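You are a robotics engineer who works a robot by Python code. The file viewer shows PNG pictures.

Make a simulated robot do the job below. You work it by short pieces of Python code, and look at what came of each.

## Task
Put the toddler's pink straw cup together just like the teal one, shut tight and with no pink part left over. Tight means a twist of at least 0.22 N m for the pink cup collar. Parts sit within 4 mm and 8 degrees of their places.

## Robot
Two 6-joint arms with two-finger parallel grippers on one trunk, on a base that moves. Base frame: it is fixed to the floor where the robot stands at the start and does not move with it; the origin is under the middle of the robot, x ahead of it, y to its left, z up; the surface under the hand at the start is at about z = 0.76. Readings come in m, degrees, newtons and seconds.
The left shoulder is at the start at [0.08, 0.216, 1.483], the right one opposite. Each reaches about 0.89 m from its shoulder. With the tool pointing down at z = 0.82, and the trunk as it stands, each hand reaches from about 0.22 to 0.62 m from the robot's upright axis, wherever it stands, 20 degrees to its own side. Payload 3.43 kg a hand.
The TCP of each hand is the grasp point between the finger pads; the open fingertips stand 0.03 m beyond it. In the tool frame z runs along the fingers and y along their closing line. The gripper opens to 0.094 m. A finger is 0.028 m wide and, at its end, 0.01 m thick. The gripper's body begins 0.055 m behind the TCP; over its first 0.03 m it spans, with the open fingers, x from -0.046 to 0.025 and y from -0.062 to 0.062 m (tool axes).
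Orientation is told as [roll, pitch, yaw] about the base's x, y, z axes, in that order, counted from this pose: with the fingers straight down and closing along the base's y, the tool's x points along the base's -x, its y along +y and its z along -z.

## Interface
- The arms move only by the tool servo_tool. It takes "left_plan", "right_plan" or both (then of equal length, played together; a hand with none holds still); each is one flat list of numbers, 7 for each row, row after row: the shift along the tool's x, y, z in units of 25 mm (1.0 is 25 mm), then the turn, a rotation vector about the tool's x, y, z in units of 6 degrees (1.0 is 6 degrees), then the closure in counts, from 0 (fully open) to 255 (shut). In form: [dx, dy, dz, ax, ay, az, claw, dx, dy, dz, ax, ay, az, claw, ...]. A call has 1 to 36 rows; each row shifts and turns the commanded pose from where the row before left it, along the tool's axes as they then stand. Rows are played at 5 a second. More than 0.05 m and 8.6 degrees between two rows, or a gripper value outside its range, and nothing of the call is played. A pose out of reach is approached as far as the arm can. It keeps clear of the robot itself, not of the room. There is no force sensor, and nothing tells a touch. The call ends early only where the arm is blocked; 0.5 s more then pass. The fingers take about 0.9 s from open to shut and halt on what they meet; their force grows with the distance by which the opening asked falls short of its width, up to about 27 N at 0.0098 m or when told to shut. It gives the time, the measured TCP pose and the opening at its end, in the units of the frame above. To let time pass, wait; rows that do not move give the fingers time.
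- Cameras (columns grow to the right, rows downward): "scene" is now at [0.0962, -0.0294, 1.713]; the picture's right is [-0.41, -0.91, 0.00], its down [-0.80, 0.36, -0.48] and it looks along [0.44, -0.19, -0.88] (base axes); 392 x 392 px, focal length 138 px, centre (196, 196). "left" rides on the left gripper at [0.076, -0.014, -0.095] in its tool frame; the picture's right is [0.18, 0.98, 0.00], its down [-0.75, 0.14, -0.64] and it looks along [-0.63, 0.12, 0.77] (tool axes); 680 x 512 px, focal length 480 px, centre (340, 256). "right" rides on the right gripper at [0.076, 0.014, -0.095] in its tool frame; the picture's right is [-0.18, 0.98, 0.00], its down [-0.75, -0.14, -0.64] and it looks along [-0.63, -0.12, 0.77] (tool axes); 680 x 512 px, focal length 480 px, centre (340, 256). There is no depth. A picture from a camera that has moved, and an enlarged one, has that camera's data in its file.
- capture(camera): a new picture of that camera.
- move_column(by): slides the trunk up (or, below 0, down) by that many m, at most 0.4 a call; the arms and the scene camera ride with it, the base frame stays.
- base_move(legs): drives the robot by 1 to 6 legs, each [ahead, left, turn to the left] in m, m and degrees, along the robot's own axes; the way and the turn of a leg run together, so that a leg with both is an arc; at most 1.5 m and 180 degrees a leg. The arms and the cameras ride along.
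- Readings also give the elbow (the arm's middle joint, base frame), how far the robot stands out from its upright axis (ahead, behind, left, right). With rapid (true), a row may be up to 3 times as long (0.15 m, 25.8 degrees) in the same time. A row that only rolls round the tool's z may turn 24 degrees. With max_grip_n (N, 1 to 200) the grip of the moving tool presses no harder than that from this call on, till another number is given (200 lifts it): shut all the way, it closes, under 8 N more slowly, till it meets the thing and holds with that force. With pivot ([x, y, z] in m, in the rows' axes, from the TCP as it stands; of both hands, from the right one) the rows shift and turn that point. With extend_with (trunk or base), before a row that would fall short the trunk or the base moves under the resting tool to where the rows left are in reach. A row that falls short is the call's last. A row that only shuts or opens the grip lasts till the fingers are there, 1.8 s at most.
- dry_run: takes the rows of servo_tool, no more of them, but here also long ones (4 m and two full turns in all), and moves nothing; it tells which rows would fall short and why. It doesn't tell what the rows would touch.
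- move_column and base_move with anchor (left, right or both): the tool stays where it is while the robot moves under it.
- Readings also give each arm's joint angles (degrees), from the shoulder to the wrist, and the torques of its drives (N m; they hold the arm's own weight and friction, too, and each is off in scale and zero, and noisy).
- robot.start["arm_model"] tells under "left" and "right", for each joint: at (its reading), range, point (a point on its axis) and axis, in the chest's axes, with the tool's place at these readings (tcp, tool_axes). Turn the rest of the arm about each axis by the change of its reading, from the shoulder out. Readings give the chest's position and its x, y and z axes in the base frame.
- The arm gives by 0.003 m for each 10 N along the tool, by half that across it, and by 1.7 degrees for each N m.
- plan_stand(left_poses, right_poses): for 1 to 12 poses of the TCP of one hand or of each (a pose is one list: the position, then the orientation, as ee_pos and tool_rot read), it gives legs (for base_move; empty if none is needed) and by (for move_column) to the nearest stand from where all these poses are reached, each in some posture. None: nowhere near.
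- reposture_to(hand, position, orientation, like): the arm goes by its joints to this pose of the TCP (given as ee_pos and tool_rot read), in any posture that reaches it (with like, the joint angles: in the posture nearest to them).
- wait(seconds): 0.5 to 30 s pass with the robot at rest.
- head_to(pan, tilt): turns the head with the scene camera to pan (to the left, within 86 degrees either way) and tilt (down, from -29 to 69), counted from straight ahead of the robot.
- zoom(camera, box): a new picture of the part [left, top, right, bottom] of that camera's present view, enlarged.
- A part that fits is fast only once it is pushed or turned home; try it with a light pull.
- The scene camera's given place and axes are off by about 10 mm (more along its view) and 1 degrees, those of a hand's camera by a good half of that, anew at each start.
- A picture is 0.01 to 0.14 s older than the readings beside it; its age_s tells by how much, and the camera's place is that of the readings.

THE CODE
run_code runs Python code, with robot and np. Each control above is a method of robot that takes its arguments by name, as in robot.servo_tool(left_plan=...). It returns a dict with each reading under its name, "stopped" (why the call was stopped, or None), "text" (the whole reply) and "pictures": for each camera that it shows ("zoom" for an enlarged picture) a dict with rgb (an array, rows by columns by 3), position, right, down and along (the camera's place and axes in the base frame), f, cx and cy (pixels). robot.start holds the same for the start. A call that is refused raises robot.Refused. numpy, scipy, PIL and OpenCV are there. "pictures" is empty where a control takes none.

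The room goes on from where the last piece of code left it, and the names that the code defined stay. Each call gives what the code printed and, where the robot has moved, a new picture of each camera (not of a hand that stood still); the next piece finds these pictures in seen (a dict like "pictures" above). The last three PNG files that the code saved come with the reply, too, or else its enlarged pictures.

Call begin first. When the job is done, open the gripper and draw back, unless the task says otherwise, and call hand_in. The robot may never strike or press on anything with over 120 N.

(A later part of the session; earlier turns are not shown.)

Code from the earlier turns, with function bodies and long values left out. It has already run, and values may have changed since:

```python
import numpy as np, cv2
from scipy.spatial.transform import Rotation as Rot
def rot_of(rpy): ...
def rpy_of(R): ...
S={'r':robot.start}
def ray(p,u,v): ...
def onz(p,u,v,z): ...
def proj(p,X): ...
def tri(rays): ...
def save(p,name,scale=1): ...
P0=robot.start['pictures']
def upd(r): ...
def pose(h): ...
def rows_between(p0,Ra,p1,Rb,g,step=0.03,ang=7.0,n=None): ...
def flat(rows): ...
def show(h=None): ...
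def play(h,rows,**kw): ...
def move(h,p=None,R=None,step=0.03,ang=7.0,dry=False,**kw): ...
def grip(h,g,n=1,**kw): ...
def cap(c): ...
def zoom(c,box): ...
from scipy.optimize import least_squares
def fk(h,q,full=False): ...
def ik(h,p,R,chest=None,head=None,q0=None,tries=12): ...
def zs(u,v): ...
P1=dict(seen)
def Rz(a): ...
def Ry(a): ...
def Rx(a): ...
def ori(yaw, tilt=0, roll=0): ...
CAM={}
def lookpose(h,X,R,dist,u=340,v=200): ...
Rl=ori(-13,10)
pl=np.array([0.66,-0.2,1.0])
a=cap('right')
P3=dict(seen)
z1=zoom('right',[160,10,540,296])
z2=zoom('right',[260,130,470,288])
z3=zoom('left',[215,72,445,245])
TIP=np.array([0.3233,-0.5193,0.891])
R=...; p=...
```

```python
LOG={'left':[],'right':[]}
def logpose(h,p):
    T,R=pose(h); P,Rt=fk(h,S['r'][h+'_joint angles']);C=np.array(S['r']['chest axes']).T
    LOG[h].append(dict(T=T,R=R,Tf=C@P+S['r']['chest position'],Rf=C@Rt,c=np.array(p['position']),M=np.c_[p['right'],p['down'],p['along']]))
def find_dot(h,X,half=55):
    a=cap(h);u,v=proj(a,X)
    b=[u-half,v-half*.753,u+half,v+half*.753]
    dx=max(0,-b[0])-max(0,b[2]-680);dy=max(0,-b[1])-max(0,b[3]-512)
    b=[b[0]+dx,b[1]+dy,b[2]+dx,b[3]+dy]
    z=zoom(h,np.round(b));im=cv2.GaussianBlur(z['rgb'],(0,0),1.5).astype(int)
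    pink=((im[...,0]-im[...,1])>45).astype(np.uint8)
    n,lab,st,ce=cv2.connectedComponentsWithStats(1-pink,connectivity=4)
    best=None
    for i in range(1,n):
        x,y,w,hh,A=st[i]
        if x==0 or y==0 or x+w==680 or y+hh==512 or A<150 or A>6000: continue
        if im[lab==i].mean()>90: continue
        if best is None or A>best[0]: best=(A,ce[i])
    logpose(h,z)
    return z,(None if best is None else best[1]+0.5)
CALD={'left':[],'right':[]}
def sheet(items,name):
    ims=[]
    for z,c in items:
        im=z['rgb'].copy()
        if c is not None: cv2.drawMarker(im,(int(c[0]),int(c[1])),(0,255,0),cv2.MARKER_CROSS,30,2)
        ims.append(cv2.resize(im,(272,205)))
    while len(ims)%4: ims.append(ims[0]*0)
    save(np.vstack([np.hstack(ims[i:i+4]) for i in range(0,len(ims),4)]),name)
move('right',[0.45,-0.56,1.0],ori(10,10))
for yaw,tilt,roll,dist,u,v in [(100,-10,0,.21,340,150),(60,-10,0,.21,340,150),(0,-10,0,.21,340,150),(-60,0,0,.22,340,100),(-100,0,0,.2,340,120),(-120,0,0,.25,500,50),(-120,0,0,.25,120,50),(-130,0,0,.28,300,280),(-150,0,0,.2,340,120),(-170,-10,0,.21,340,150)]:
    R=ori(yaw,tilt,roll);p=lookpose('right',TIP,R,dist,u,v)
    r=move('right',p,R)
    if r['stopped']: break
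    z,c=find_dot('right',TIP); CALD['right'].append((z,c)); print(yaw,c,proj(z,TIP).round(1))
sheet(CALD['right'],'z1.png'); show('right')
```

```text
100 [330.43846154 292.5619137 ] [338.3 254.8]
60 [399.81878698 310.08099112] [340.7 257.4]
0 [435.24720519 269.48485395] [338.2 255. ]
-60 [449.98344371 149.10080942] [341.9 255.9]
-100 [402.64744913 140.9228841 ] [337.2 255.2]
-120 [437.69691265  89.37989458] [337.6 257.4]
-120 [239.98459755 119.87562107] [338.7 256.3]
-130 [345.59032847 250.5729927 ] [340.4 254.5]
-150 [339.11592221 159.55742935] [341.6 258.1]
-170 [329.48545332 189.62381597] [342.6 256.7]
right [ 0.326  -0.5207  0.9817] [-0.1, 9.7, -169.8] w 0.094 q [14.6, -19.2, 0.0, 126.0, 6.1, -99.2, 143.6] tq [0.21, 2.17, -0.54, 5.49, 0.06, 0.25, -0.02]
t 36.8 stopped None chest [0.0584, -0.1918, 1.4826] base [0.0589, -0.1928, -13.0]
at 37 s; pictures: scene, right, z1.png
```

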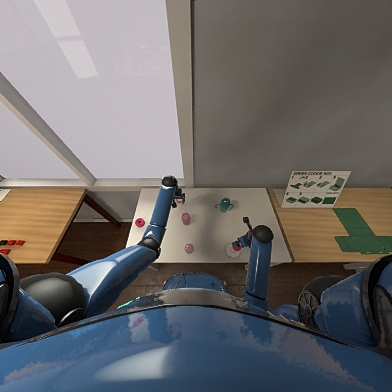

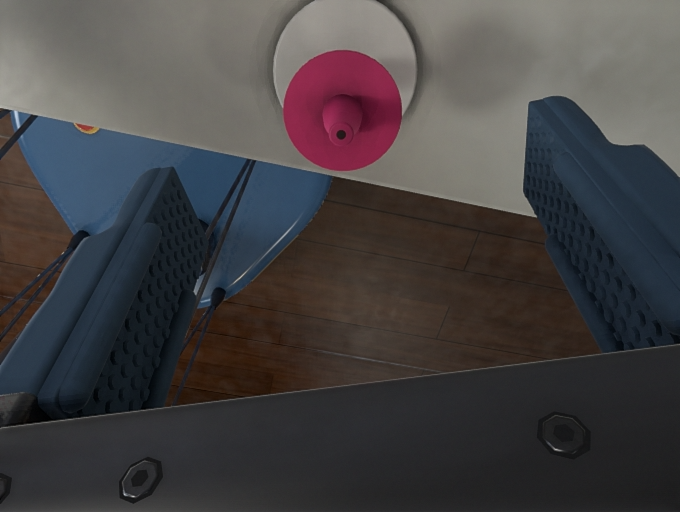

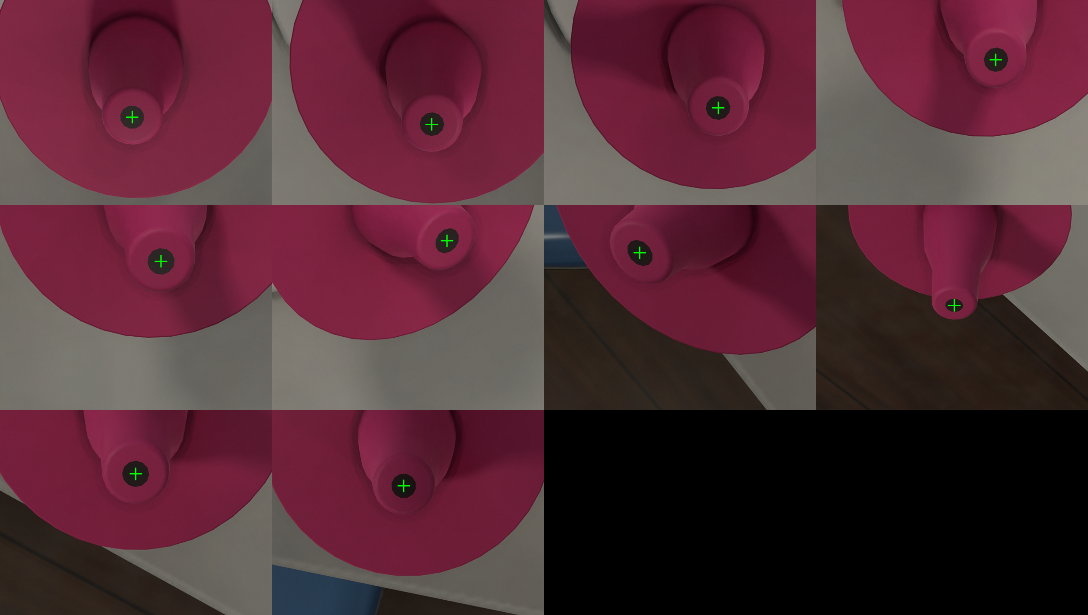

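```python
COR={'left':np.zeros(6),'right':np.zeros(6),'scene':np.zeros(6)}
def corr(p,x):
    M=np.c_[p['right'],p['down'],p['along']]
    M2=M@Rot.from_rotvec(x[3:]).as_matrix()
    q=dict(p);q.update(position=np.array(p['position'])+M@x[:3],right=M2[:,0],down=M2[:,1],along=M2[:,2]);return q
def fitcal(h,data,X0):
    def f(x):
        res=[]
        for z,c in data:
            if c is None: continue
            q=corr(z,x[:6]);d=np.linalg.norm(x[6:]-q['position'])
            res+=list((proj(q,x[6:])-c)/z['f']*d/0.0003)
        return np.r_[res,x[:3]/0.006,x[3:6]/0.011]
    s=least_squares(f,np.r_[np.zeros(6),X0],x_scale=0.001)
    cov=np.linalg.inv(s.jac.T@s.jac)
    print('cam dt mm',(s.x[:3]*1e3).round(2),'rot deg',np.degrees(s.x[3:6]).round(2),'X',s.x[6:].round(4))
    print('sd',(np.sqrt(np.diag(cov))*1e3).round(2));print('res mm',(s.fun[:-6]*.3).round(2))
    return s.x
x=fitcal('right',CALD['right']+[(P0['right'],np.array([74.3,73.2])),(P1['right'],np.array([170+303/2.833,160+469/2.833]))][:0],TIP)
for L in LOG['right']:
    print((L['R'].T@(L['c']-L['T'])).round(4),(L['Rf'].T@(L['c']-L['Tf'])).round(4),np.degrees(Rot.from_matrix(L['R'].T@L['M']@CAM['right']['M'].T).as_rotvec()).round(2),np.degrees(Rot.from_matrix(L['Rf'].T@L['M']@CAM['right']['M'].T).as_rotvec()).round(2))
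```

```text
cam dt mm [-4.4  -1.44 13.9 ] rot deg [-0.11  0.24  0.92] X [ 0.326  -0.5152  0.8919]
sd [0.67 1.01 1.38 3.4  3.05 2.06 0.11 0.14 1.61]
res mm [ 0.74 -0.19 -0.22 -0.42  0.6   0.57 -0.53  0.8   0.08 -0.69  0.49  0.66
 -0.42  0.46  0.05 -0.64 -0.39 -0.46 -0.39 -0.28]
[ 0.0768  0.0148 -0.0949] [ 0.0766  0.0135 -0.0954] [ 0.17 -0.25 -0.1 ] [ 0.2  -0.19 -0.14]
[ 0.0763  0.0141 -0.0944] [ 0.0751  0.0143 -0.0945] [ 0.14 -0.03  0.01] [ 0.15 -0.1   0.03]
[ 0.0778  0.0139 -0.0947] [ 0.0766  0.0139 -0.0942] [ 0.07 -0.11  0.09] [ 0.06 -0.13  0.06]
[ 0.0775  0.0141 -0.0936] [ 0.0771  0.0145 -0.0943] [ 0.05 -0.09  0.01] [ 0.08 -0.05  0.01]
[ 0.0754  0.013  -0.0949] [ 0.0755  0.0139 -0.0948] [ 0.18  0.06 -0.01] [0.23 0.03 0.03]
[ 0.0775  0.0127 -0.0963] [ 0.078   0.0143 -0.0957] [0.12 0.03 0.03] [ 0.16 -0.01 -0.02]
[ 0.0757  0.0143 -0.0965] [ 0.0762  0.0135 -0.0954] [ 0.13 -0.05  0.06] [ 0.2  -0.04  0.03]
[ 0.0733  0.0146 -0.0955] [ 0.0739  0.0138 -0.0955] [ 0.11 -0.07 -0.07] [ 0.14 -0.1  -0.09]
[ 0.0748  0.0129 -0.0944] [ 0.0757  0.0144 -0.0943] [ 0.1  -0.14 -0.1 ] [ 0.05 -0.11 -0.05]
[ 0.0753  0.0142 -0.0961] [ 0.0753  0.0149 -0.0951] [ 0.08 -0.12  0.03] [ 0.02 -0.07 -0.02]
at 37 s; pictures: none, as the robot has not moved
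```

```python
def mount(h):
    L=LOG[h]
    o=np.mean([l['R'].T@(l['c']-l['T']) for l in L]+[l['Rf'].T@(l['c']-l['Tf']) for l in L],0)
    M=Rot.from_matrix([l['R'].T@l['M'] for l in L]).mean().as_matrix()
    return o,M
o,M=mount('right');print(o,M)
def repose(z,l,w,o,M):
    Rc=l['M']@M.T;Tc=l['c']-Rc@o
    T=w[0]*l['T']+w[1]*l['Tf']+w[2]*Tc
    R=Rot.from_matrix([l['R'],l['Rf'],Rc]).mean(weights=np.array(w)+1e-9).as_matrix()
    MM=R@M;q=dict(z);q.update(position=T+R@o,right=MM[:,0],down=MM[:,1],along=MM[:,2]);return q
for w in [(1,0,0),(0,1,0),(0,0,1),(1/3,1/3,1/3),(0,.5,.5)]:
    print(w);x=fitcal('right',[(repose(z,l,w,o,M),c) for (z,c),l in zip(CALD['right'],LOG['right'])],TIP)
```

```text
[ 0.07602416  0.01398602 -0.09502651] [[-1.84654384e-01 -7.53742043e-01 -6.30694610e-01]
 [ 9.82803492e-01 -1.41465821e-01 -1.18679050e-01]
 [ 2.31658576e-04 -6.41763472e-01  7.66902596e-01]]
(1, 0, 0)
cam dt mm [-6.76 -1.63 10.45] rot deg [-0.52  1.03  0.52] X [ 0.3269 -0.515   0.8939]
sd [0.7  1.01 1.37 3.41 3.14 2.09 0.11 0.14 1.6 ]
res mm [ 0.48 -0.1  -1.06 -0.28  0.08  0.16  0.6  -0.5   0.11  0.   -0.41  0.09
  0.06 -0.58  0.77  0.38 -0.54  0.7  -0.05  0.22]
(0, 1, 0)
cam dt mm [-4.07  0.97  6.43] rot deg [-0.41  0.32  0.29] X [ 0.3261 -0.5148  0.8968]
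sd [0.7  1.02 1.37 3.39 3.1  2.06 0.11 0.14 1.6 ]
res mm [-0.29  0.03 -0.23  0.23  0.28 -0.26  0.18 -0.1  -0.47  0.06  0.01 -0.07
  0.12  0.03 -0.14  0.08  0.15  0.15  0.35 -0.14]
(0, 0, 1)
cam dt mm [-4.44 -1.44 13.92] rot deg [-0.11  0.25  0.92] X [ 0.3259 -0.5152  0.8919]
sd [0.68 1.01 1.38 3.4  3.05 2.06 0.11 0.14 1.61]
res mm [ 0.74 -0.18 -0.23 -0.42  0.6   0.58 -0.54  0.79  0.09 -0.69  0.5   0.65
 -0.41  0.46  0.04 -0.63 -0.4  -0.45 -0.38 -0.29]
(0.3333333333333333, 0.3333333333333333, 0.3333333333333333)
cam dt mm [-5.06 -0.69 10.32] rot deg [-0.34  0.53  0.57] X [ 0.3263 -0.515   0.8941]
sd [0.69 1.01 1.37 3.4  3.09 2.07 0.11 0.14 1.6 ]
res mm [ 0.31 -0.08 -0.5  -0.15  0.32  0.16  0.08  0.06 -0.1  -0.22  0.03  0.23
 -0.07 -0.03  0.23 -0.05 -0.26  0.13 -0.02 -0.07]
(0, 0.5, 0.5)
cam dt mm [-4.24 -0.23 10.22] rot deg [-0.25  0.28  0.6 ] X [ 0.326  -0.515   0.8943]
sd [0.69 1.01 1.37 3.39 3.07 2.06 0.11 0.14 1.6 ]
res mm [ 0.23 -0.07 -0.23 -0.09  0.44  0.16 -0.18  0.34 -0.19 -0.32  0.25  0.29
 -0.14  0.24 -0.05 -0.27 -0.12 -0.15 -0.01 -0.22]
at 37 s; pictures: none, as the robot has not moved
```

```python
MO={'right':np.array([0.076,0.014,-0.095]),'left':np.array([0.076,-0.014,-0.095])}
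MM={'right':M,'left':np.diag([1,-1,1])@M@np.diag([-1,1,1])}
print(MM['left'])
def est(h,p=None):
    "best tool pose from reading, joint model and (if given) picture pose"
    T,R=pose(h);P,Rt=fk(h,S['r'][h+'_joint angles']);C=np.array(S['r']['chest axes']).T
    Ts=[T,C@P+S['r']['chest position']];Rs=[R,C@Rt]
    if p is not None:
        Rc=np.c_[p['right'],p['down'],p['along']]@MM[h].T;Rs.append(Rc);Ts.append(np.array(p['position'])-Rc@MO[h])
    return np.mean(Ts,0),Rot.from_matrix(Rs).mean().as_matrix()
def fix(h,p):
    q=dict(p)
    if h in MO:
        T,R=est(h,p);m=R@MM[h];q.update(position=T+R@MO[h],right=m[:,0],down=m[:,1],along=m[:,2],T=T,R=R)
    q['raw']=dict(q);q['h']=h
    return corr(q,COR[h])
def C_(h): return fix(h,cap(h))
def Z_(h,box): return fix(h,zoom(h,box))
TIP=np.array([0.3263,-0.515,0.894])
for h,lst in dict(right=[(yaw,tilt) for yaw in (-170,-130,-90,-45,0,45,90,130) for tilt in (-50,-35,30)],left=[(yaw,tilt) for yaw in (-170,-130,-90,-45,0,45,90,130) for tilt in (-50,-25,0,30)]).items():
  for yaw,tilt in lst:
    R=ori(yaw,tilt);p=lookpose(h,TIP,R,.23,340,150 if tilt<0 else 70)
    print(h,(yaw,tilt),p.round(3),ik(h,p,R,tries=0))
```

```text
[[ 1.84654384e-01 -7.53742043e-01 -6.30694610e-01]
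 [ 9.82803492e-01  1.41465821e-01  1.18679050e-01]
 [-2.31658576e-04 -6.41763472e-01  7.66902596e-01]]
right (-170, -50) [ 0.264 -0.531  0.983] [[68.3, -34.6, 0.0, 122.6, 50.0, -89.6, 87.6]]
right (-170, -35) [ 0.289 -0.527  0.997] [[43.3, -33.0, 0.0, 130.8, 31.9, -83.2, 114.0]]
right (-170, 30) [ 0.382 -0.504  1.001] []
right (-130, -50) [ 0.289 -0.568  0.983] []
right (-130, -35) [ 0.305 -0.548  0.997] [[44.0, -14.7, 0.0, 118.9, 36.1, -111.3, 84.4]]
right (-130, 30) [ 0.362 -0.471  1.001] []
right (-90, -50) [ 0.332 -0.58   0.983] []
right (-90, -35) [ 0.332 -0.554  0.997] []
right (-90, 30) [ 0.326 -0.459  1.001] [[-28.0, -16.7, 0.0, 123.0, -31.3, -111.5, 94.6]]
right (-45, -50) [ 0.376 -0.557  0.983] []
right (-45, -35) [ 0.358 -0.539  0.997] []
right (-45, 30) [ 0.286 -0.476  1.001] [[-20.5, -37.8, 0.0, 135.2, -23.8, -79.1, 53.2]]
right (0, -50) [ 0.391 -0.51   0.983] []
right (0, -35) [ 0.365 -0.51   0.997] []
right (0, 30) [ 0.27  -0.516  1.001] [[37.3, -38.2, 0.0, 135.4, 23.1, -78.0, -51.3]]
right (45, -50) [ 0.368 -0.466  0.983] []
right (45, -35) [ 0.35  -0.484  0.997] []
right (45, 30) [ 0.287 -0.555  1.001] []
right (90, -50) [ 0.321 -0.45   0.983] []
right (90, -35) [ 0.321 -0.476  0.997] []
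right (90, 30) [ 0.327 -0.571  1.001] []
right (130, -50) [ 0.281 -0.469  0.983] []
right (130, -35) [ 0.297 -0.488  0.997] []
right (130, 30) [ 0.363 -0.558  1.001] []
left (-170, -50) [ 0.261 -0.519  0.985] [[-85.1, 37.2, 0.0, 41.2, -47.0, -96.0, -69.4]]
left (-170, -25) [ 0.305 -0.511  1.004] [[-73.2, 29.1, 0.0, 68.6, -25.2, -99.6, -87.6]]
left (-170, 0) [ 0.323 -0.514  1.016] [[-62.0, 30.3, 0.0, 72.1, 0.0, -102.5, -95.0]]
left (-170, 30) [ 0.383 -0.504  1.002] [[-45.4, 38.5, 0.0, 50.5, 28.1, -99.7, -109.5]]
left (-130, -50) [ 0.279 -0.56   0.985] []
left (-130, -25) [ 0.308 -0.526  1.004] [[-70.5, 45.3, 0.0, 39.8, -18.3, -102.2, -47.7]]
left (-130, 0) [ 0.323 -0.517  1.016] [[-62.0, 30.8, 0.0, 71.3, 0.0, -102.2, -55.0]]
left (-130, 30) [ 0.363 -0.47   1.002] [[-45.1, 17.3, 0.0, 84.9, 28.4, -91.8, -68.3]]
left (-90, -50) [ 0.319 -0.58   0.985] []
left (-90, -25) [ 0.319 -0.535  1.004] []
left (-90, 0) [ 0.325 -0.519  1.016] [[-61.9, 31.2, 0.0, 70.7, 0.0, -101.9, -15.1]]
left (-90, 30) [ 0.325 -0.457  1.002] [[-55.4, 4.7, 0.0, 101.7, 10.8, -78.4, -21.1]]
left (-45, -50) [ 0.367 -0.566  0.985] []
left (-45, -25) [ 0.336 -0.534  1.004] []
left (-45, 0) [ 0.328 -0.518  1.016] [[-61.5, 31.3, 0.0, 70.5, 0.0, -101.8, 29.6]]
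left (-45, 30) [ 0.284 -0.475  1.002] [[-73.1, 8.2, 0.0, 97.5, -19.4, -82.6, 39.7]]
left (0, -50) [ 0.391 -0.522  0.985] []
left (0, -25) [ 0.347 -0.522  1.004] [[-51.5, 40.1, 0.0, 49.5, 22.8, -100.1, 66.5]]
left (0, 0) [ 0.33  -0.516  1.016] [[-61.3, 31.0, 0.0, 71.0, 0.0, -102.0, 74.3]]
left (0, 30) [ 0.268 -0.516  1.002] [[-79.1, 27.0, 0.0, 70.1, -30.2, -97.2, 88.2]]
left (45, -50) [ 0.377 -0.474  0.985] [[-37.1, 19.6, 0.0, 70.5, 49.9, -86.1, 93.3]]
left (45, -25) [ 0.346 -0.506  1.004] [[-50.4, 23.5, 0.0, 77.5, 23.7, -92.4, 111.3]]
left (45, 0) [ 0.33  -0.513  1.016] [[-61.2, 30.5, 0.0, 71.9, 0.0, -102.4, 119.2]]
left (45, 30) [ 0.286 -0.557  1.002] []
left (90, -50) [ 0.333 -0.45   0.985] [[-50.1, -4.4, 0.0, 100.7, 25.9, -52.6, 145.5]]
left (90, -25) [ 0.333 -0.495  1.004] [[-57.0, 13.3, 0.0, 92.6, 8.4, -82.3, 160.6]]
left (90, 0) [ 0.328 -0.511  1.016] [[-61.4, 30.0, 0.0, 72.6, 0.0, -102.7, 164.4]]
left (90, 30) [ 0.328 -0.573  1.002] []
left (130, -50) [ 0.29  -0.461  0.985] []
left (130, -25) [ 0.319 -0.495  1.004] []
left (130, 0) [ 0.325 -0.511  1.016] []
left (130, 30) [ 0.365 -0.559  1.002] []
at 37 s; pictures: none, as the robot has not moved
```

```python
CAL2={'right':[(repose(z,l,(1/3,1/3,1/3),MO['right'],MM['right']),c) for (z,c),l in zip(CALD['right'],LOG['right'])],'left':[]}
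def calview(h,yaw,tilt,dist=.23,u=340,v=None):
    v=v or (150 if tilt<0 else 70)
    R=ori(yaw,tilt);p=lookpose(h,TIP,R,dist,u,v)
    r=move(h,p,R)
    z,c=find_dot(h,TIP); CAL2[h].append((fix(h,z)['raw'],c)); print(yaw,tilt,c,r['stopped'])
    return not r['stopped']
for a in [(-170,-35),(-170,-50),(-130,-35),(-110,0,.22),(-90,30),(-45,30),(0,30)]:
    if not calview('right',*a): break
xr=fitcal('right',CAL2['right'],TIP)
sheet(CAL2['right'][10:],'z1.png'); show('right')
```

```text
-170 -35 [383.23219979 207.92862203] None
-170 -50 [380.48979233 212.14167547] None
-130 -35 [376.45642857 213.36464286] None
-110 0 [384.98740688 176.17541681] None
-90 30 [385.6310602  189.60868407] None
-45 30 [371.11630946 192.87323576] None
0 30 [381.66283925 201.09237996] None
cam dt mm [-4.94  0.03  9.2 ] rot deg [-0.34  0.5   0.58] X [ 0.3264 -0.5149  0.8954]
sd [0.65 0.63 0.48 3.35 2.93 1.94 0.1  0.08 0.35]
res mm [ 0.14 -0.06 -0.59 -0.09  0.33  0.17  0.16  0.07 -0.11 -0.26 -0.05  0.15
 -0.12 -0.05  0.18 -0.11 -0.42  0.1  -0.26 -0.26 -0.03  0.35  0.42 -0.06
  0.24 -0.1  -0.01  0.03 -0.18  0.68  0.56 -0.26 -0.26 -0.32]
right [ 0.2767 -0.4971  1.0007] [0.1, -29.8, -19.5] w 0.094 q [12.5, -42.4, 0.0, 137.0, 3.3, -65.0, -6.6] tq [-0.53, -2.29, -0.42, 5.75, -0.07, 0.61, 0.05]
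t 45.5 stopped None chest [0.0588, -0.1927, 1.4837] base [0.0589, -0.1928, -13.0]
at 45 s; pictures: scene, right, z1.png
```

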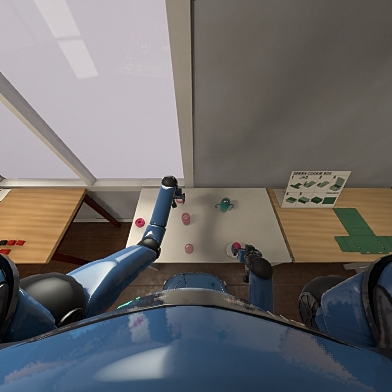

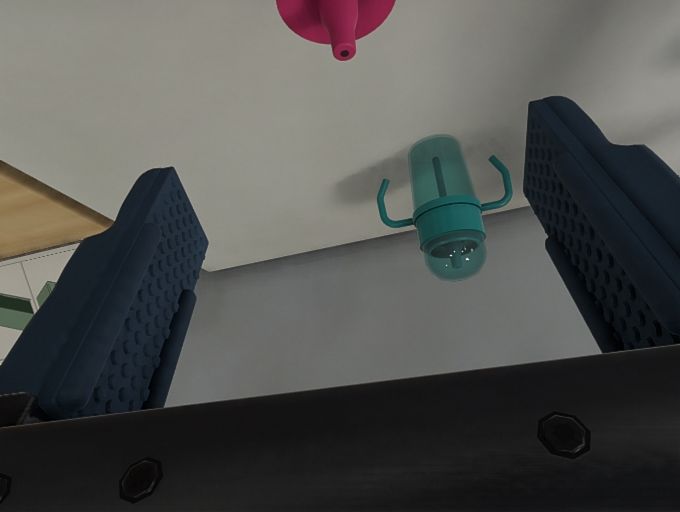

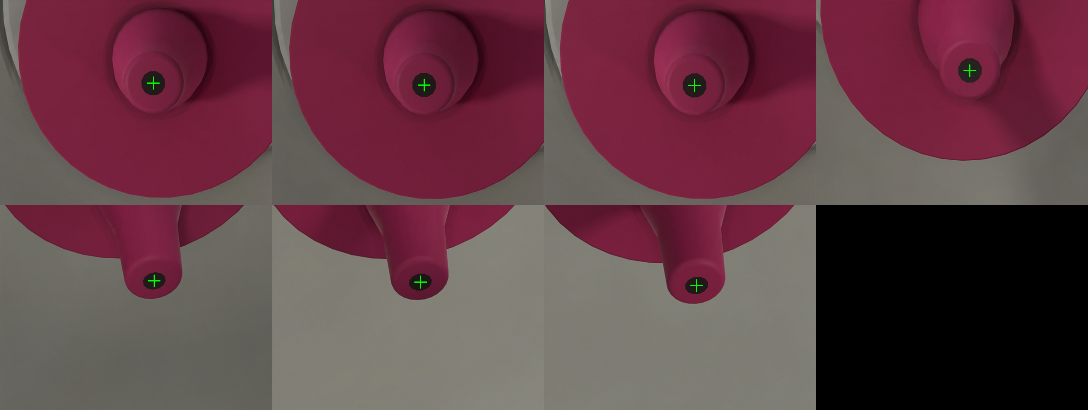

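```python
COR['right']=xr[:6]; TIP=xr[6:]
print(S['r']['text']); print(S['r'].keys())
```

```text
t: 45.5
left_ee_pos: [0.6618, -0.2017, 0.9999]
left_tool_rot: [-0.2, -10.0, -13.3]
left_width: 0.0938
left_joint angles: [-10.6, 21.0, 0.0, 83.7, -1.6, -94.7, 10.0]
left_joint torques: [-0.88, 14.92, 0.21, 8.22, -0.27, -0.04, -0.14]
left_elbow: [0.3374, -0.0635, 1.1575]
right_ee_pos: [0.2767, -0.4971, 1.0007]
right_tool_rot: [0.1, -29.8, -19.5]
right_width: 0.094
right_joint angles: [12.5, -42.4, 0.0, 137.0, 3.3, -65.0, -6.6]
right_joint torques: [-0.53, -2.29, -0.42, 5.75, -0.07, 0.61, 0.05]
right_elbow: [-0.1081, -0.3244, 1.1929]
right hand out of reach, approached as far as the arm can: row 5 (row 5: the arm would meet the robot's body; short by 0.006 m and 6.0 degrees)
right joints allow a turn about the tool's z of: [0.0, -160.0]
trunk travel left (down, up): [-0.814, 0.026]
robot x, y, heading: [0.0589, -0.1928, -13.0]
stands out: [0.624, 0.403, 0.359, 0.355]
chest position: [0.0588, -0.1927, 1.4837]
chest axes: [[0.9744, -0.225, 0.0], [0.225, 0.9744, 0.0003], [-0.0001, -0.0003, 1.0]]
head pan, tilt: [0.0, 55.0]
dict_keys(['stopped', 'text', 't', 'left_ee_pos', 'left_tool_rot', 'left_width', 'left_joint angles', 'left_joint torques', 'left_elbow', 'right_ee_pos', 'right_tool_rot', 'right_width', 'right_joint angles', 'right_joint torques', 'right_elbow', 'right hand out of reach, approached as far as the arm can', "right joints allow a turn about the tool's z of", 'trunk travel left (down, up)', 'robot x, y, heading', 'stands out', 'chest position', 'chest axes', 'head pan, tilt', 'pictures'])
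at 45 s; pictures: none, as the robot has not moved
```

```python
def bad(r):
    m=[f"{k}: {v}" for k,v in r.items() if 'out of reach' in k or 'short' in k]
    if r['stopped']: m.append('STOPPED '+str(r['stopped']))
    return m
def play(h,rows,**kw):
    for i in range(0,len(rows),36):
        r=upd(robot.servo_tool(**{h+'_plan':flat(rows[i:i+36])},**kw))
        if bad(r):
            print(bad(r)); break
    return r
def calview(h,yaw,tilt,dist=.23,u=340,v=None):
    v=v or (150 if tilt<0 else 70)
    R=ori(yaw,tilt);p=lookpose(h,TIP,R,dist,u,v)
    r=move(h,p,R)
    if bad(r): return False
    z,c=find_dot(h,TIP); CAL2[h].append((fix(h,z)['raw'],c)); print(yaw,tilt,c)
    return True
r=move('right',[0.25,-0.85,1.03],ori(-50,20))
if not bad(r):
    move('left',[0.45,-0.35,1.03],ori(0,0))
    for a in [(45,-25),(45,-50),(75,-45),(45,0,.22),(0,0,.22),(0,30),(-45,30),(-90,30),(-90,0,.25,500,50),(-90,0,.25,150,50),(-90,0,.28,330,280),(-130,30),(-170,30),(-170,0,.22),(-170,-25),(-170,-45)]:
        if not calview('left',*a): break
    sheet(CAL2['left'],'z1.png')
show()
```

```text
["right hand out of reach, approached as far as the arm can: row 1 (row 1: the arm would meet the robot's body; short by 0.031 m and 3.0 degrees)"]
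left [ 0.6621 -0.2013  0.9997] [-0.2, -10.0, -13.3] w 0.0938 q [-10.6, 21.0, 0.0, 83.7, -1.6, -94.7, 10.0] tq [-0.83, 14.43, 0.15, 8.45, -0.18, -0.13, -0.12]
right [ 0.2771 -0.4967  1.0007] [0.0, -29.7, -19.6] w 0.094 q [12.4, -42.4, 0.0, 137.0, 3.3, -65.0, -6.5] tq [-0.68, -2.03, -0.51, 5.4, -0.07, 0.81, 0.04]
t 45.9 stopped None chest [0.0592, -0.1918, 1.4822] base [0.0589, -0.1928, -13.0]
at 46 s; pictures: scene
```

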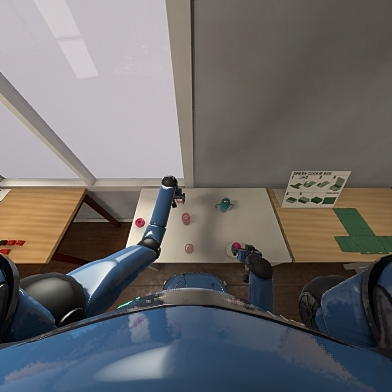

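```python
r=move('right',[0.42,-0.55,1.03],ori(-25,20))
if not bad(r): r=move('right',[0.30,-0.88,1.03],ori(-55,20))
if not bad(r):
    move('left',[0.45,-0.35,1.03],ori(0,0))
    for a in [(45,-25),(45,-50),(75,-45),(45,0,.22),(0,0,.22),(0,30),(-45,30),(-90,30),(-90,0,.25,500,50),(-90,0,.25,150,50),(-90,0,.28,330,280),(-130,30),(-170,30),(-170,0,.22),(-170,-25),(-170,-45)]:
        if not calview('left',*a): break
    sheet(CAL2['left'],'z1.png')
show()
```

```text
45 -25 [316.27058279 243.20644465]
45 -50 [404.17409326 226.9       ]
75 -45 [391.0894683  223.85173824]
["left hand out of reach, approached as far as the arm can: row 7 (row 7: the arm would meet the robot's body; short by 0.006 m and 7.0 degrees)"]
left [ 0.3357 -0.498   1.0047] [-2.0, 11.0, 51.7] w 0.0938 q [-56.9, 23.0, 0.0, 81.2, 8.5, -96.7, 123.4] tq [-0.39, 14.63, -0.32, 8.7, 0.13, 0.09, -0.1]
right [ 0.2979 -0.8779  1.0309] [-0.2, -19.9, -54.8] w 0.094 q [53.9, 14.5, 0.0, 97.2, 3.8, -92.0, -11.3] tq [-0.08, 11.39, -0.47, 5.24, 0.07, 0.5, 0.01]
t 59.7 stopped None chest [0.0578, -0.1909, 1.4823] base [0.0589, -0.1928, -13.0]
at 60 s; pictures: scene, right, left, z1.png
```

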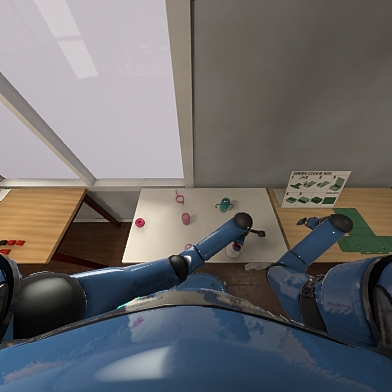

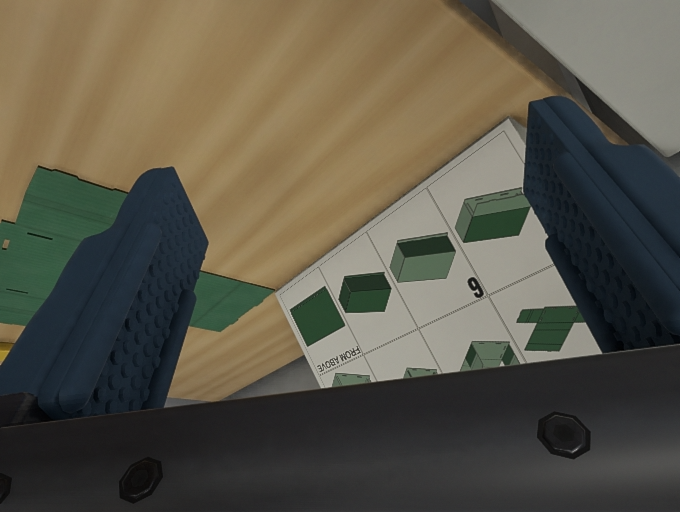

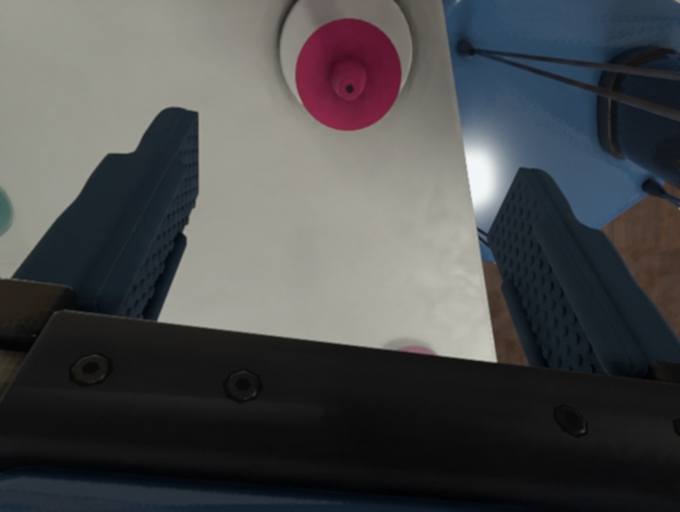

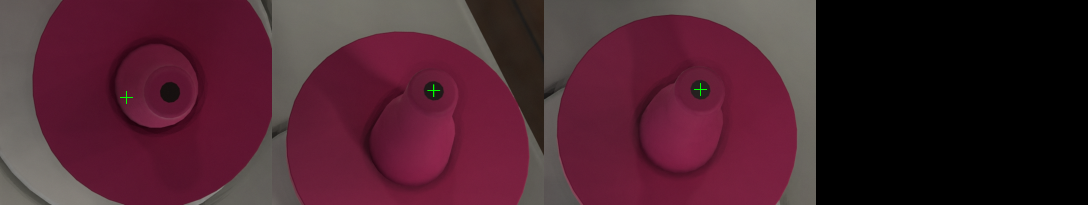

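```python
def dot_in(rgb):
    im=cv2.GaussianBlur(rgb,(0,0),1.5).astype(float)
    pink=((im[...,0]-im[...,1])/(im[...,0]+im[...,1]+1)>0.30).astype(np.uint8)
    n,lab,st,ce=cv2.connectedComponentsWithStats(1-pink,connectivity=4);best=None
    for i in range(1,n):
        x,y,w,hh,A=st[i]
        if x==0 or y==0 or x+w==680 or y+hh==512 or A<100 or A>6000: continue
        if im[lab==i].mean()>70: continue
        if best is None or A>best[0]: best=(A,ce[i])
    return None if best is None else best[1]+0.5
def find_dot(h,X,half=55):
    a=cap(h);u,v=proj(a,X)
    b=[u-half,v-half*.753,u+half,v+half*.753]
    dx=max(0,-b[0])-max(0,b[2]-680);dy=max(0,-b[1])-max(0,b[3]-512)
    z=zoom(h,np.round([b[0]+dx,b[1]+dy,b[2]+dx,b[3]+dy]))
    return z,dot_in(z['rgb'])
CAL2['left']=[(z,dot_in(z['rgb'])) for z,c in CAL2['left']]
print([c for z,c in CAL2['left']])
L=[(45,-30,.3,340,300),(20,-30,.22,340,150),(0,-30,.3,600,60),(0,-30,.3,80,60),(-60,0,.3,330,300),(-90,30,.25,340,70),(-110,25,.21,340,50),(-130,30,.23,340,70),(-130,20,.32,340,300),(-130,30,.27,100,50),(-130,30,.27,580,60),(-170,30,.23,340,70),(-170,15,.3,340,280)]
for yaw,tilt,d,u,v in L:
    R=ori(yaw,tilt);p=lookpose('left',TIP,R,d,u,v);print((yaw,tilt,d,u,v),p.round(3),ik('left',p,R,tries=0))
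```

```text
[array([425.18773006, 230.52760736]), array([404.28484108, 226.85880196]), array([391.1559633 , 223.90825688])]
(45, -30, 0.3, 340, 300) [ 0.305 -0.574  1.062] [[-56.0, 31.8, 0.0, 73.0, 27.2, -91.4, 117.9]]
(20, -30, 0.22, 340, 150) [ 0.356 -0.511  0.993] [[-47.6, 33.1, 0.0, 58.4, 29.7, -96.0, 82.6]]
(0, -30, 0.3, 600, 60) [ 0.424 -0.65   1.023] []
(0, -30, 0.3, 80, 60) [ 0.381 -0.385  1.048] []
(-60, 0, 0.3, 330, 300) [ 0.241 -0.409  1.011] [[-69.0, 11.0, 0.0, 100.5, 0.0, -111.6, 22.0]]
(-90, 30, 0.25, 340, 70) [ 0.324 -0.442  1.016] [[-54.7, 3.1, 0.0, 106.4, 11.1, -81.5, -21.2]]
(-110, 25, 0.21, 340, 50) [ 0.338 -0.488  0.998] [[-52.8, 15.1, 0.0, 89.1, 17.2, -85.9, -42.7]]
(-130, 30, 0.23, 340, 70) [ 0.363 -0.47   1.003] []
(-130, 20, 0.32, 340, 300) [ 0.421 -0.356  0.967] []
(-130, 30, 0.27, 100, 50) [ 0.463 -0.523  1.009] []
(-130, 30, 0.27, 580, 60) [ 0.271 -0.405  1.027] []
(-170, 30, 0.23, 340, 70) [ 0.383 -0.504  1.003] []
(-170, 15, 0.3, 340, 280) [ 0.472 -0.464  0.983] []
at 60 s; pictures: none, as the robot has not moved
```

```python
for a in [(20,-30,.22,340,150),(20,-20,.3,80,60),(-30,0,.3,120,60),(-90,25,.25,340,70),(-110,25,.21,340,50),(-130,30,.23,340,70),(-130,20,.32,340,290),(-130,30,.27,100,50),(-150,30,.27,560,60),(-170,30,.23,340,70),(-170,15,.3,340,280)]:
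    calview('left',*a)
xl=fitcal('left',CAL2['left'],TIP)
sheet(CAL2['left'],'z1.png'); show('left')
```

```text
20 -30 [390.39152725 234.84808419]
['left hand out of reach, approached as far as the arm can: row 5 (row 5: joint 5 at its end (1 is at the shoulder); short by 0.02 m and 1.0 degrees)']
['left hand out of reach, approached as far as the arm can: row 1 (row 1: joint 5 at its end (1 is at the shoulder); short by 0.005 m and 5.0 degrees)']
-90 25 [411.66626312 223.04560129]
-110 25 [431.82273839 206.55330073]
-130 30 [400.76953405 226.58602151]
-130 20 [381.36900958 221.53514377]
-130 30 [420.70746888 218.71659751]
-150 30 [396.59606987 221.31149927]
-170 30 [388.92329545 225.17045455]
-170 15 [384.75049702 225.06063618]
cam dt mm [-3.79  2.32 -2.65] rot deg [-0.14 -0.34 -0.09] X [ 0.3263 -0.5145  0.8946]
sd [0.8  0.68 0.36 2.62 2.92 1.85 0.15 0.17 0.34]
res mm [-0.75 -0.37 -0.21  0.26  0.21  0.25  0.79 -0.36  0.47  0.44 -0.04  0.34
 -0.54 -0.36 -0.04 -0.19 -0.15  0.07 -0.02  0.19  0.1  -0.44  0.2   0.14]
left [ 0.4735 -0.4638  0.9832] [0.1, -14.7, -169.8] w 0.0938 q [-40.2, 37.2, 0.0, 53.0, 13.2, -96.7, -115.8] tq [-0.86, 18.32, 0.0, 8.63, 0.01, -0.33, -0.04]
t 77.2 stopped None chest [0.0584, -0.1912, 1.4814] base [0.0589, -0.1928, -13.0]
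at 77 s; pictures: scene, left, z1.png
```

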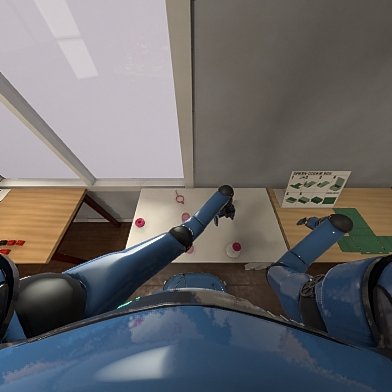

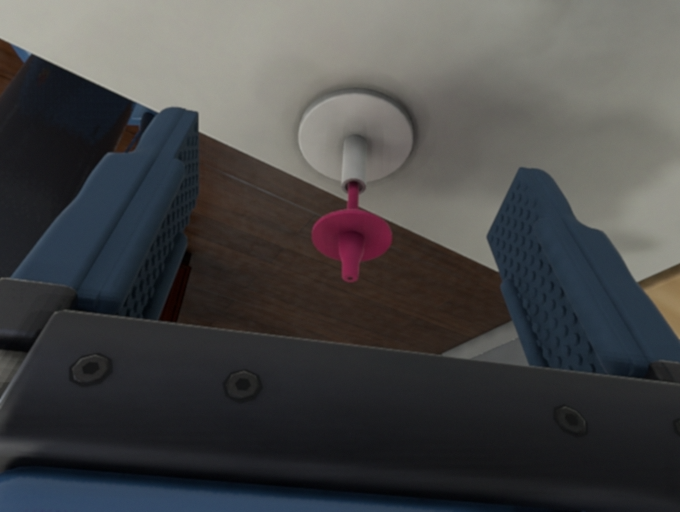

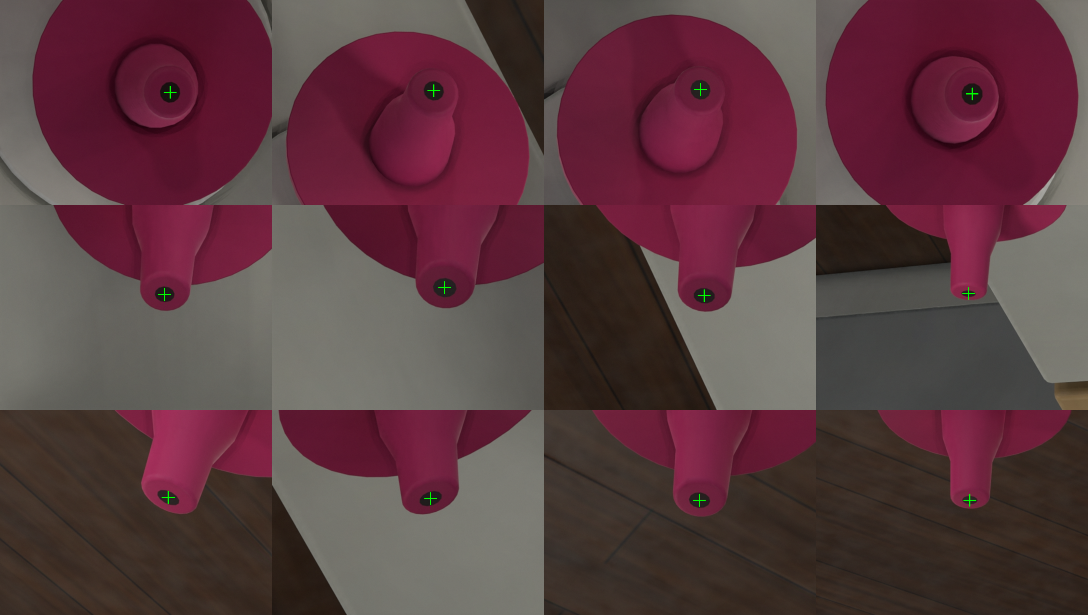

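```python
COR['left']=xl[:6]
def zat(h,X,half):
    "zoom centred on X, half-width in m"
    a=C_(h);u,v=proj(a,X);d=(np.array(X)-a['position'])@a['along'];w=max(half*a['f']/d,20)
    W,H=a['rgb'].shape[1],a['rgb'].shape[0]; k=H/W; w=min(w,W/2)
    b=[u-w,v-w*k,u+w,v+w*k]
    dx=max(0,-b[0])-max(0,b[2]-W);dy=max(0,-b[1])-max(0,b[3]-H)
    return Z_(h,np.round([b[0]+dx,b[1]+dy,b[2]+dx,b[3]+dy]))
def tile(ims,name,cols=2,scale=1):
    ims=[(i['rgb'] if isinstance(i,dict) else i) for i in ims]
    ims=[cv2.resize(i,(680,512)) if i.shape[:2]!=(512,680) else i for i in ims]
    while len(ims)%cols: ims.append(ims[0]*0)
    save(np.vstack([np.hstack(ims[i:i+cols]) for i in range(0,len(ims),cols)]),name,scale)
V={k:[] for k in ['spout','bottle','cap','collar','ring','teal']}
V['spout'].append(zat('left',[0.326,-0.513,0.83],0.10))
BOT=np.array([0.603,-0.243,0.82]);CAPP=np.array([0.398,-0.226,0.78])
def view(h,key,X,yaw,tilt,dist,half,u=340,v=170):
    R=ori(yaw,tilt);p=lookpose(h,X,R,dist,u,v);print(key,p.round(3))
    assert p[2]>0.9
    r=move(h,p,R)
    V[key].append(zat(h,X,half))
view('left','cap',CAPP,-150,10,.30,.055)
view('left','bottle',BOT,-130,20,.29,.095)
view('left','cap',CAPP,-80,20,.30,.055)
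view('left','bottle',BOT,-10,25,.29,.095)
view('left','bottle',BOT,-50,-10,.29,.075,v=120)
tile(V['bottle']+V['spout'],'z1.png');tile(V['cap'],'z2.png');show('left')
```

```text
cap [ 0.475 -0.164  0.93 ]
bottle [ 0.666 -0.146  0.944]
cap [ 0.362 -0.108  0.911]
bottle [ 0.477 -0.235  0.934]
bottle [ 0.589 -0.241  0.993]
left [ 0.5912 -0.2407  0.9924] [-0.2, 10.3, -50.1] w 0.0938 q [-18.9, 25.1, 0.0, 76.0, -3.2, -110.8, -19.0] tq [-0.6, 15.25, 0.0, 8.01, -0.22, -0.4, -0.07]
t 89.2 stopped None chest [0.0585, -0.1928, 1.4827] base [0.0589, -0.1928, -13.0]
at 89 s; pictures: scene, left, z1.png, z2.png
```

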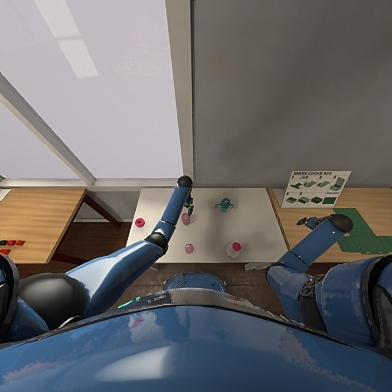

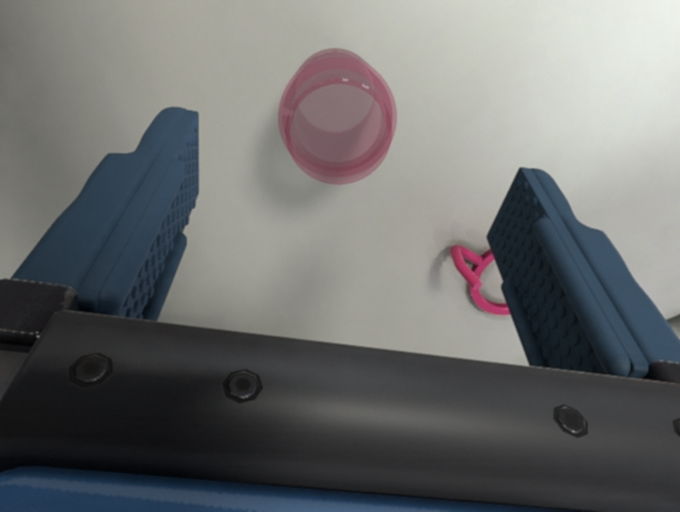

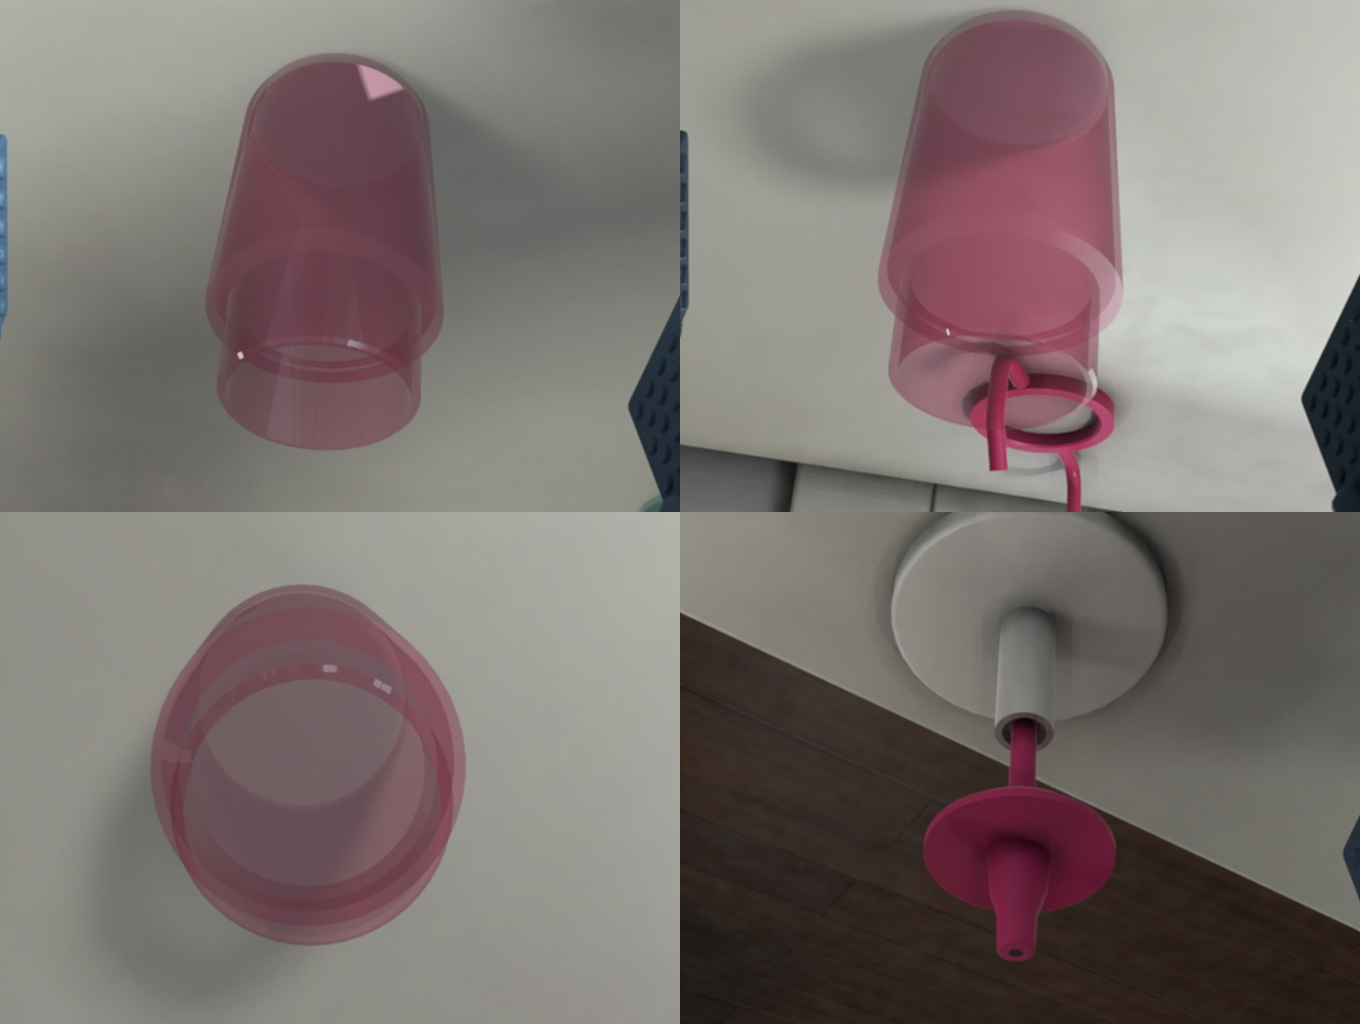

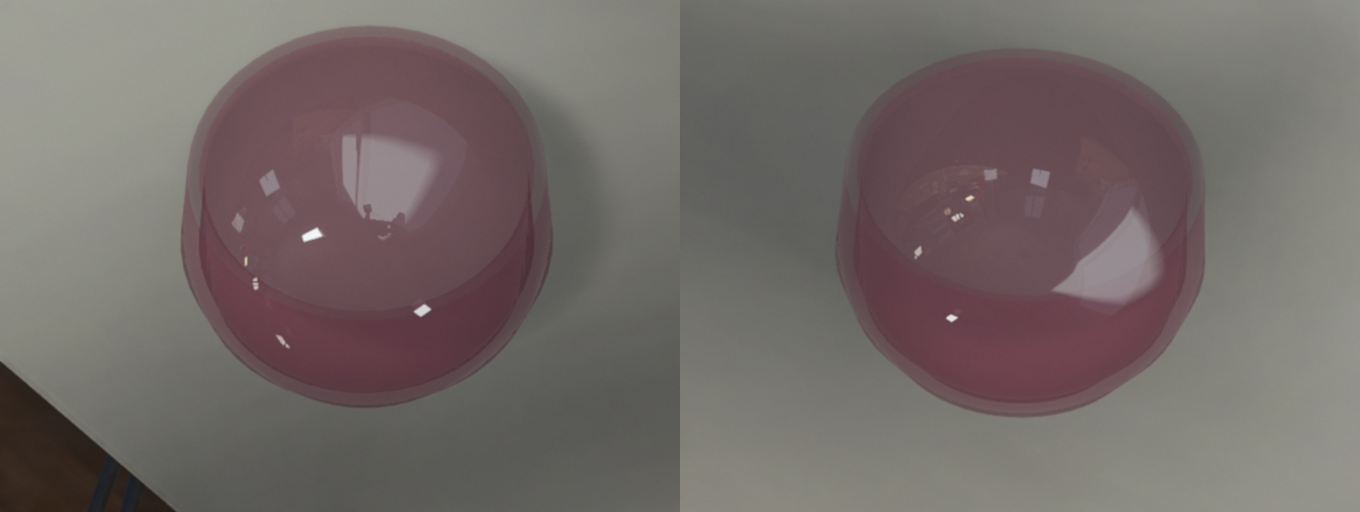

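```python
TH=np.linspace(0,2*np.pi,120,endpoint=False);DIRS=np.c_[np.cos(TH),np.sin(TH)]
def projN(p,X):
    d=X-p['position'];z=d@p['along']
    return np.c_[p['cx']+p['f']*(d@p['right'])/z,p['cy']+p['f']*(d@p['down'])/z]
def basis(a):
    a=np.array(a,float);a/=np.linalg.norm(a);e=np.cross([0,1,0] if abs(a[1])<.9 else [1,0,0],a);e/=np.linalg.norm(e);return e,np.cross(a,e),a
def circ(c,r,a=(0,0,1)):
    e,f,a=basis(a);return np.array(c)+r*(np.outer(DIRS[:,0],e)+np.outer(DIRS[:,1],f))
def sil_sd(p,pts,o,a,parts):
    a=basis(a)[2];out=[]
    for part in parts:
        q=np.vstack([projN(p,circ(np.array(o)+a*z,r,a)) for z,r in part])
        out.append((pts@DIRS.T-(q@DIRS.T).max(0)).max(1))
    return np.min(out,0)
def pinkmask(rgb,t=0.045):
    im=cv2.GaussianBlur(rgb,(0,0),1.0).astype(float)
    return (((im[...,0]-im[...,1])/(im[...,0]+im[...,1]+1)>t)&(im[...,2]>im[...,1]*0.93)).astype(np.uint8)
def tealmask(rgb,t=0.03):
    im=cv2.GaussianBlur(rgb,(0,0),1.0).astype(float)
    return ((im[...,1]-im[...,0])/(im[...,0]+im[...,1]+1)>t).astype(np.uint8)
def outline(p,mask=pinkmask,holes=False,step=4,**k):
    m=mask(p['rgb'],**k);cs,_=cv2.findContours(m,cv2.RETR_LIST if holes else cv2.RETR_EXTERNAL,cv2.CHAIN_APPROX_NONE)
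    cs=[c[:,0] for c in cs if len(c)>150];c=np.vstack(cs)[::step].astype(float)+.5
    H,W=m.shape
    return c[(c[:,0]>3)&(c[:,1]>3)&(c[:,0]<W-3)&(c[:,1]<H-3)]
def silfit(views,model,x0,pts=None,prior=None,quiet=False):
    pts=pts or [outline(p) for p in views]
    def f(x):
        o,a,parts=model(x)
        r=np.concatenate([(sil_sd(p,q,o,a,parts)+.5)*abs((np.array(o)-p['position'])@p['along'])/p['f']*1e3 for p,q in zip(views,pts)])
        return r if prior is None else np.r_[r,prior(x)]
    x=np.array(x0,float)
    for fs in (3,1,.3):
        s=least_squares(f,x,loss='cauchy',f_scale=fs,x_scale=1e-3,diff_step=None);x=s.x
    if not quiet: print(x.round(4),'med res mm',np.median(abs(s.fun)).round(2),'inl',(abs(s.fun)<.7).mean().round(2))
    return x
def draw(p,o,a,parts,col=(0,255,0),im=None):
    im=p['rgb'].copy() if im is None else im;a=basis(a)[2]
    for part in parts:
        for z,r in part:
            q=projN(p,circ(np.array(o)+a*z,r,a))
            cv2.polylines(im,[np.round((q-.5)*16).astype(np.int32)],True,col,1,cv2.LINE_AA,4)
    return im
def mb(x): return [x[0],x[1],0],[0,0,1],[[(x[2],x[5]),(x[3],x[5])],[(x[3],x[6]),(x[4],x[6])]]
xb=silfit(V['bottle'],mb,[0.603,-0.243,0.76,0.84,0.87,0.03,0.025])
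def mc(x): return [x[0],x[1],x[2]],[0,0,1],[[(0,x[3])]+[(x[4]+x[5]*np.sin(t),x[3]*np.cos(t)+1e-5) for t in np.linspace(0,np.pi/2,6)]]
xc=silfit(V['cap'],mc,[0.398,-0.226,0.76,0.03,0.02,0.02])
tile([draw(p,*mb(xb)) for p in V['bottle']]+[draw(V['cap'][1],*mc(xc))],'z1.png')
```

```text
[ 0.5967 -0.2471  0.7683  0.8407  0.8636  0.032   0.0267] med res mm 2.11 inl 0.32
[ 0.4    -0.2298  0.7613  0.0306  0.0098  0.031 ] med res mm 0.34 inl 0.82
at 89 s; pictures: z1.png
```

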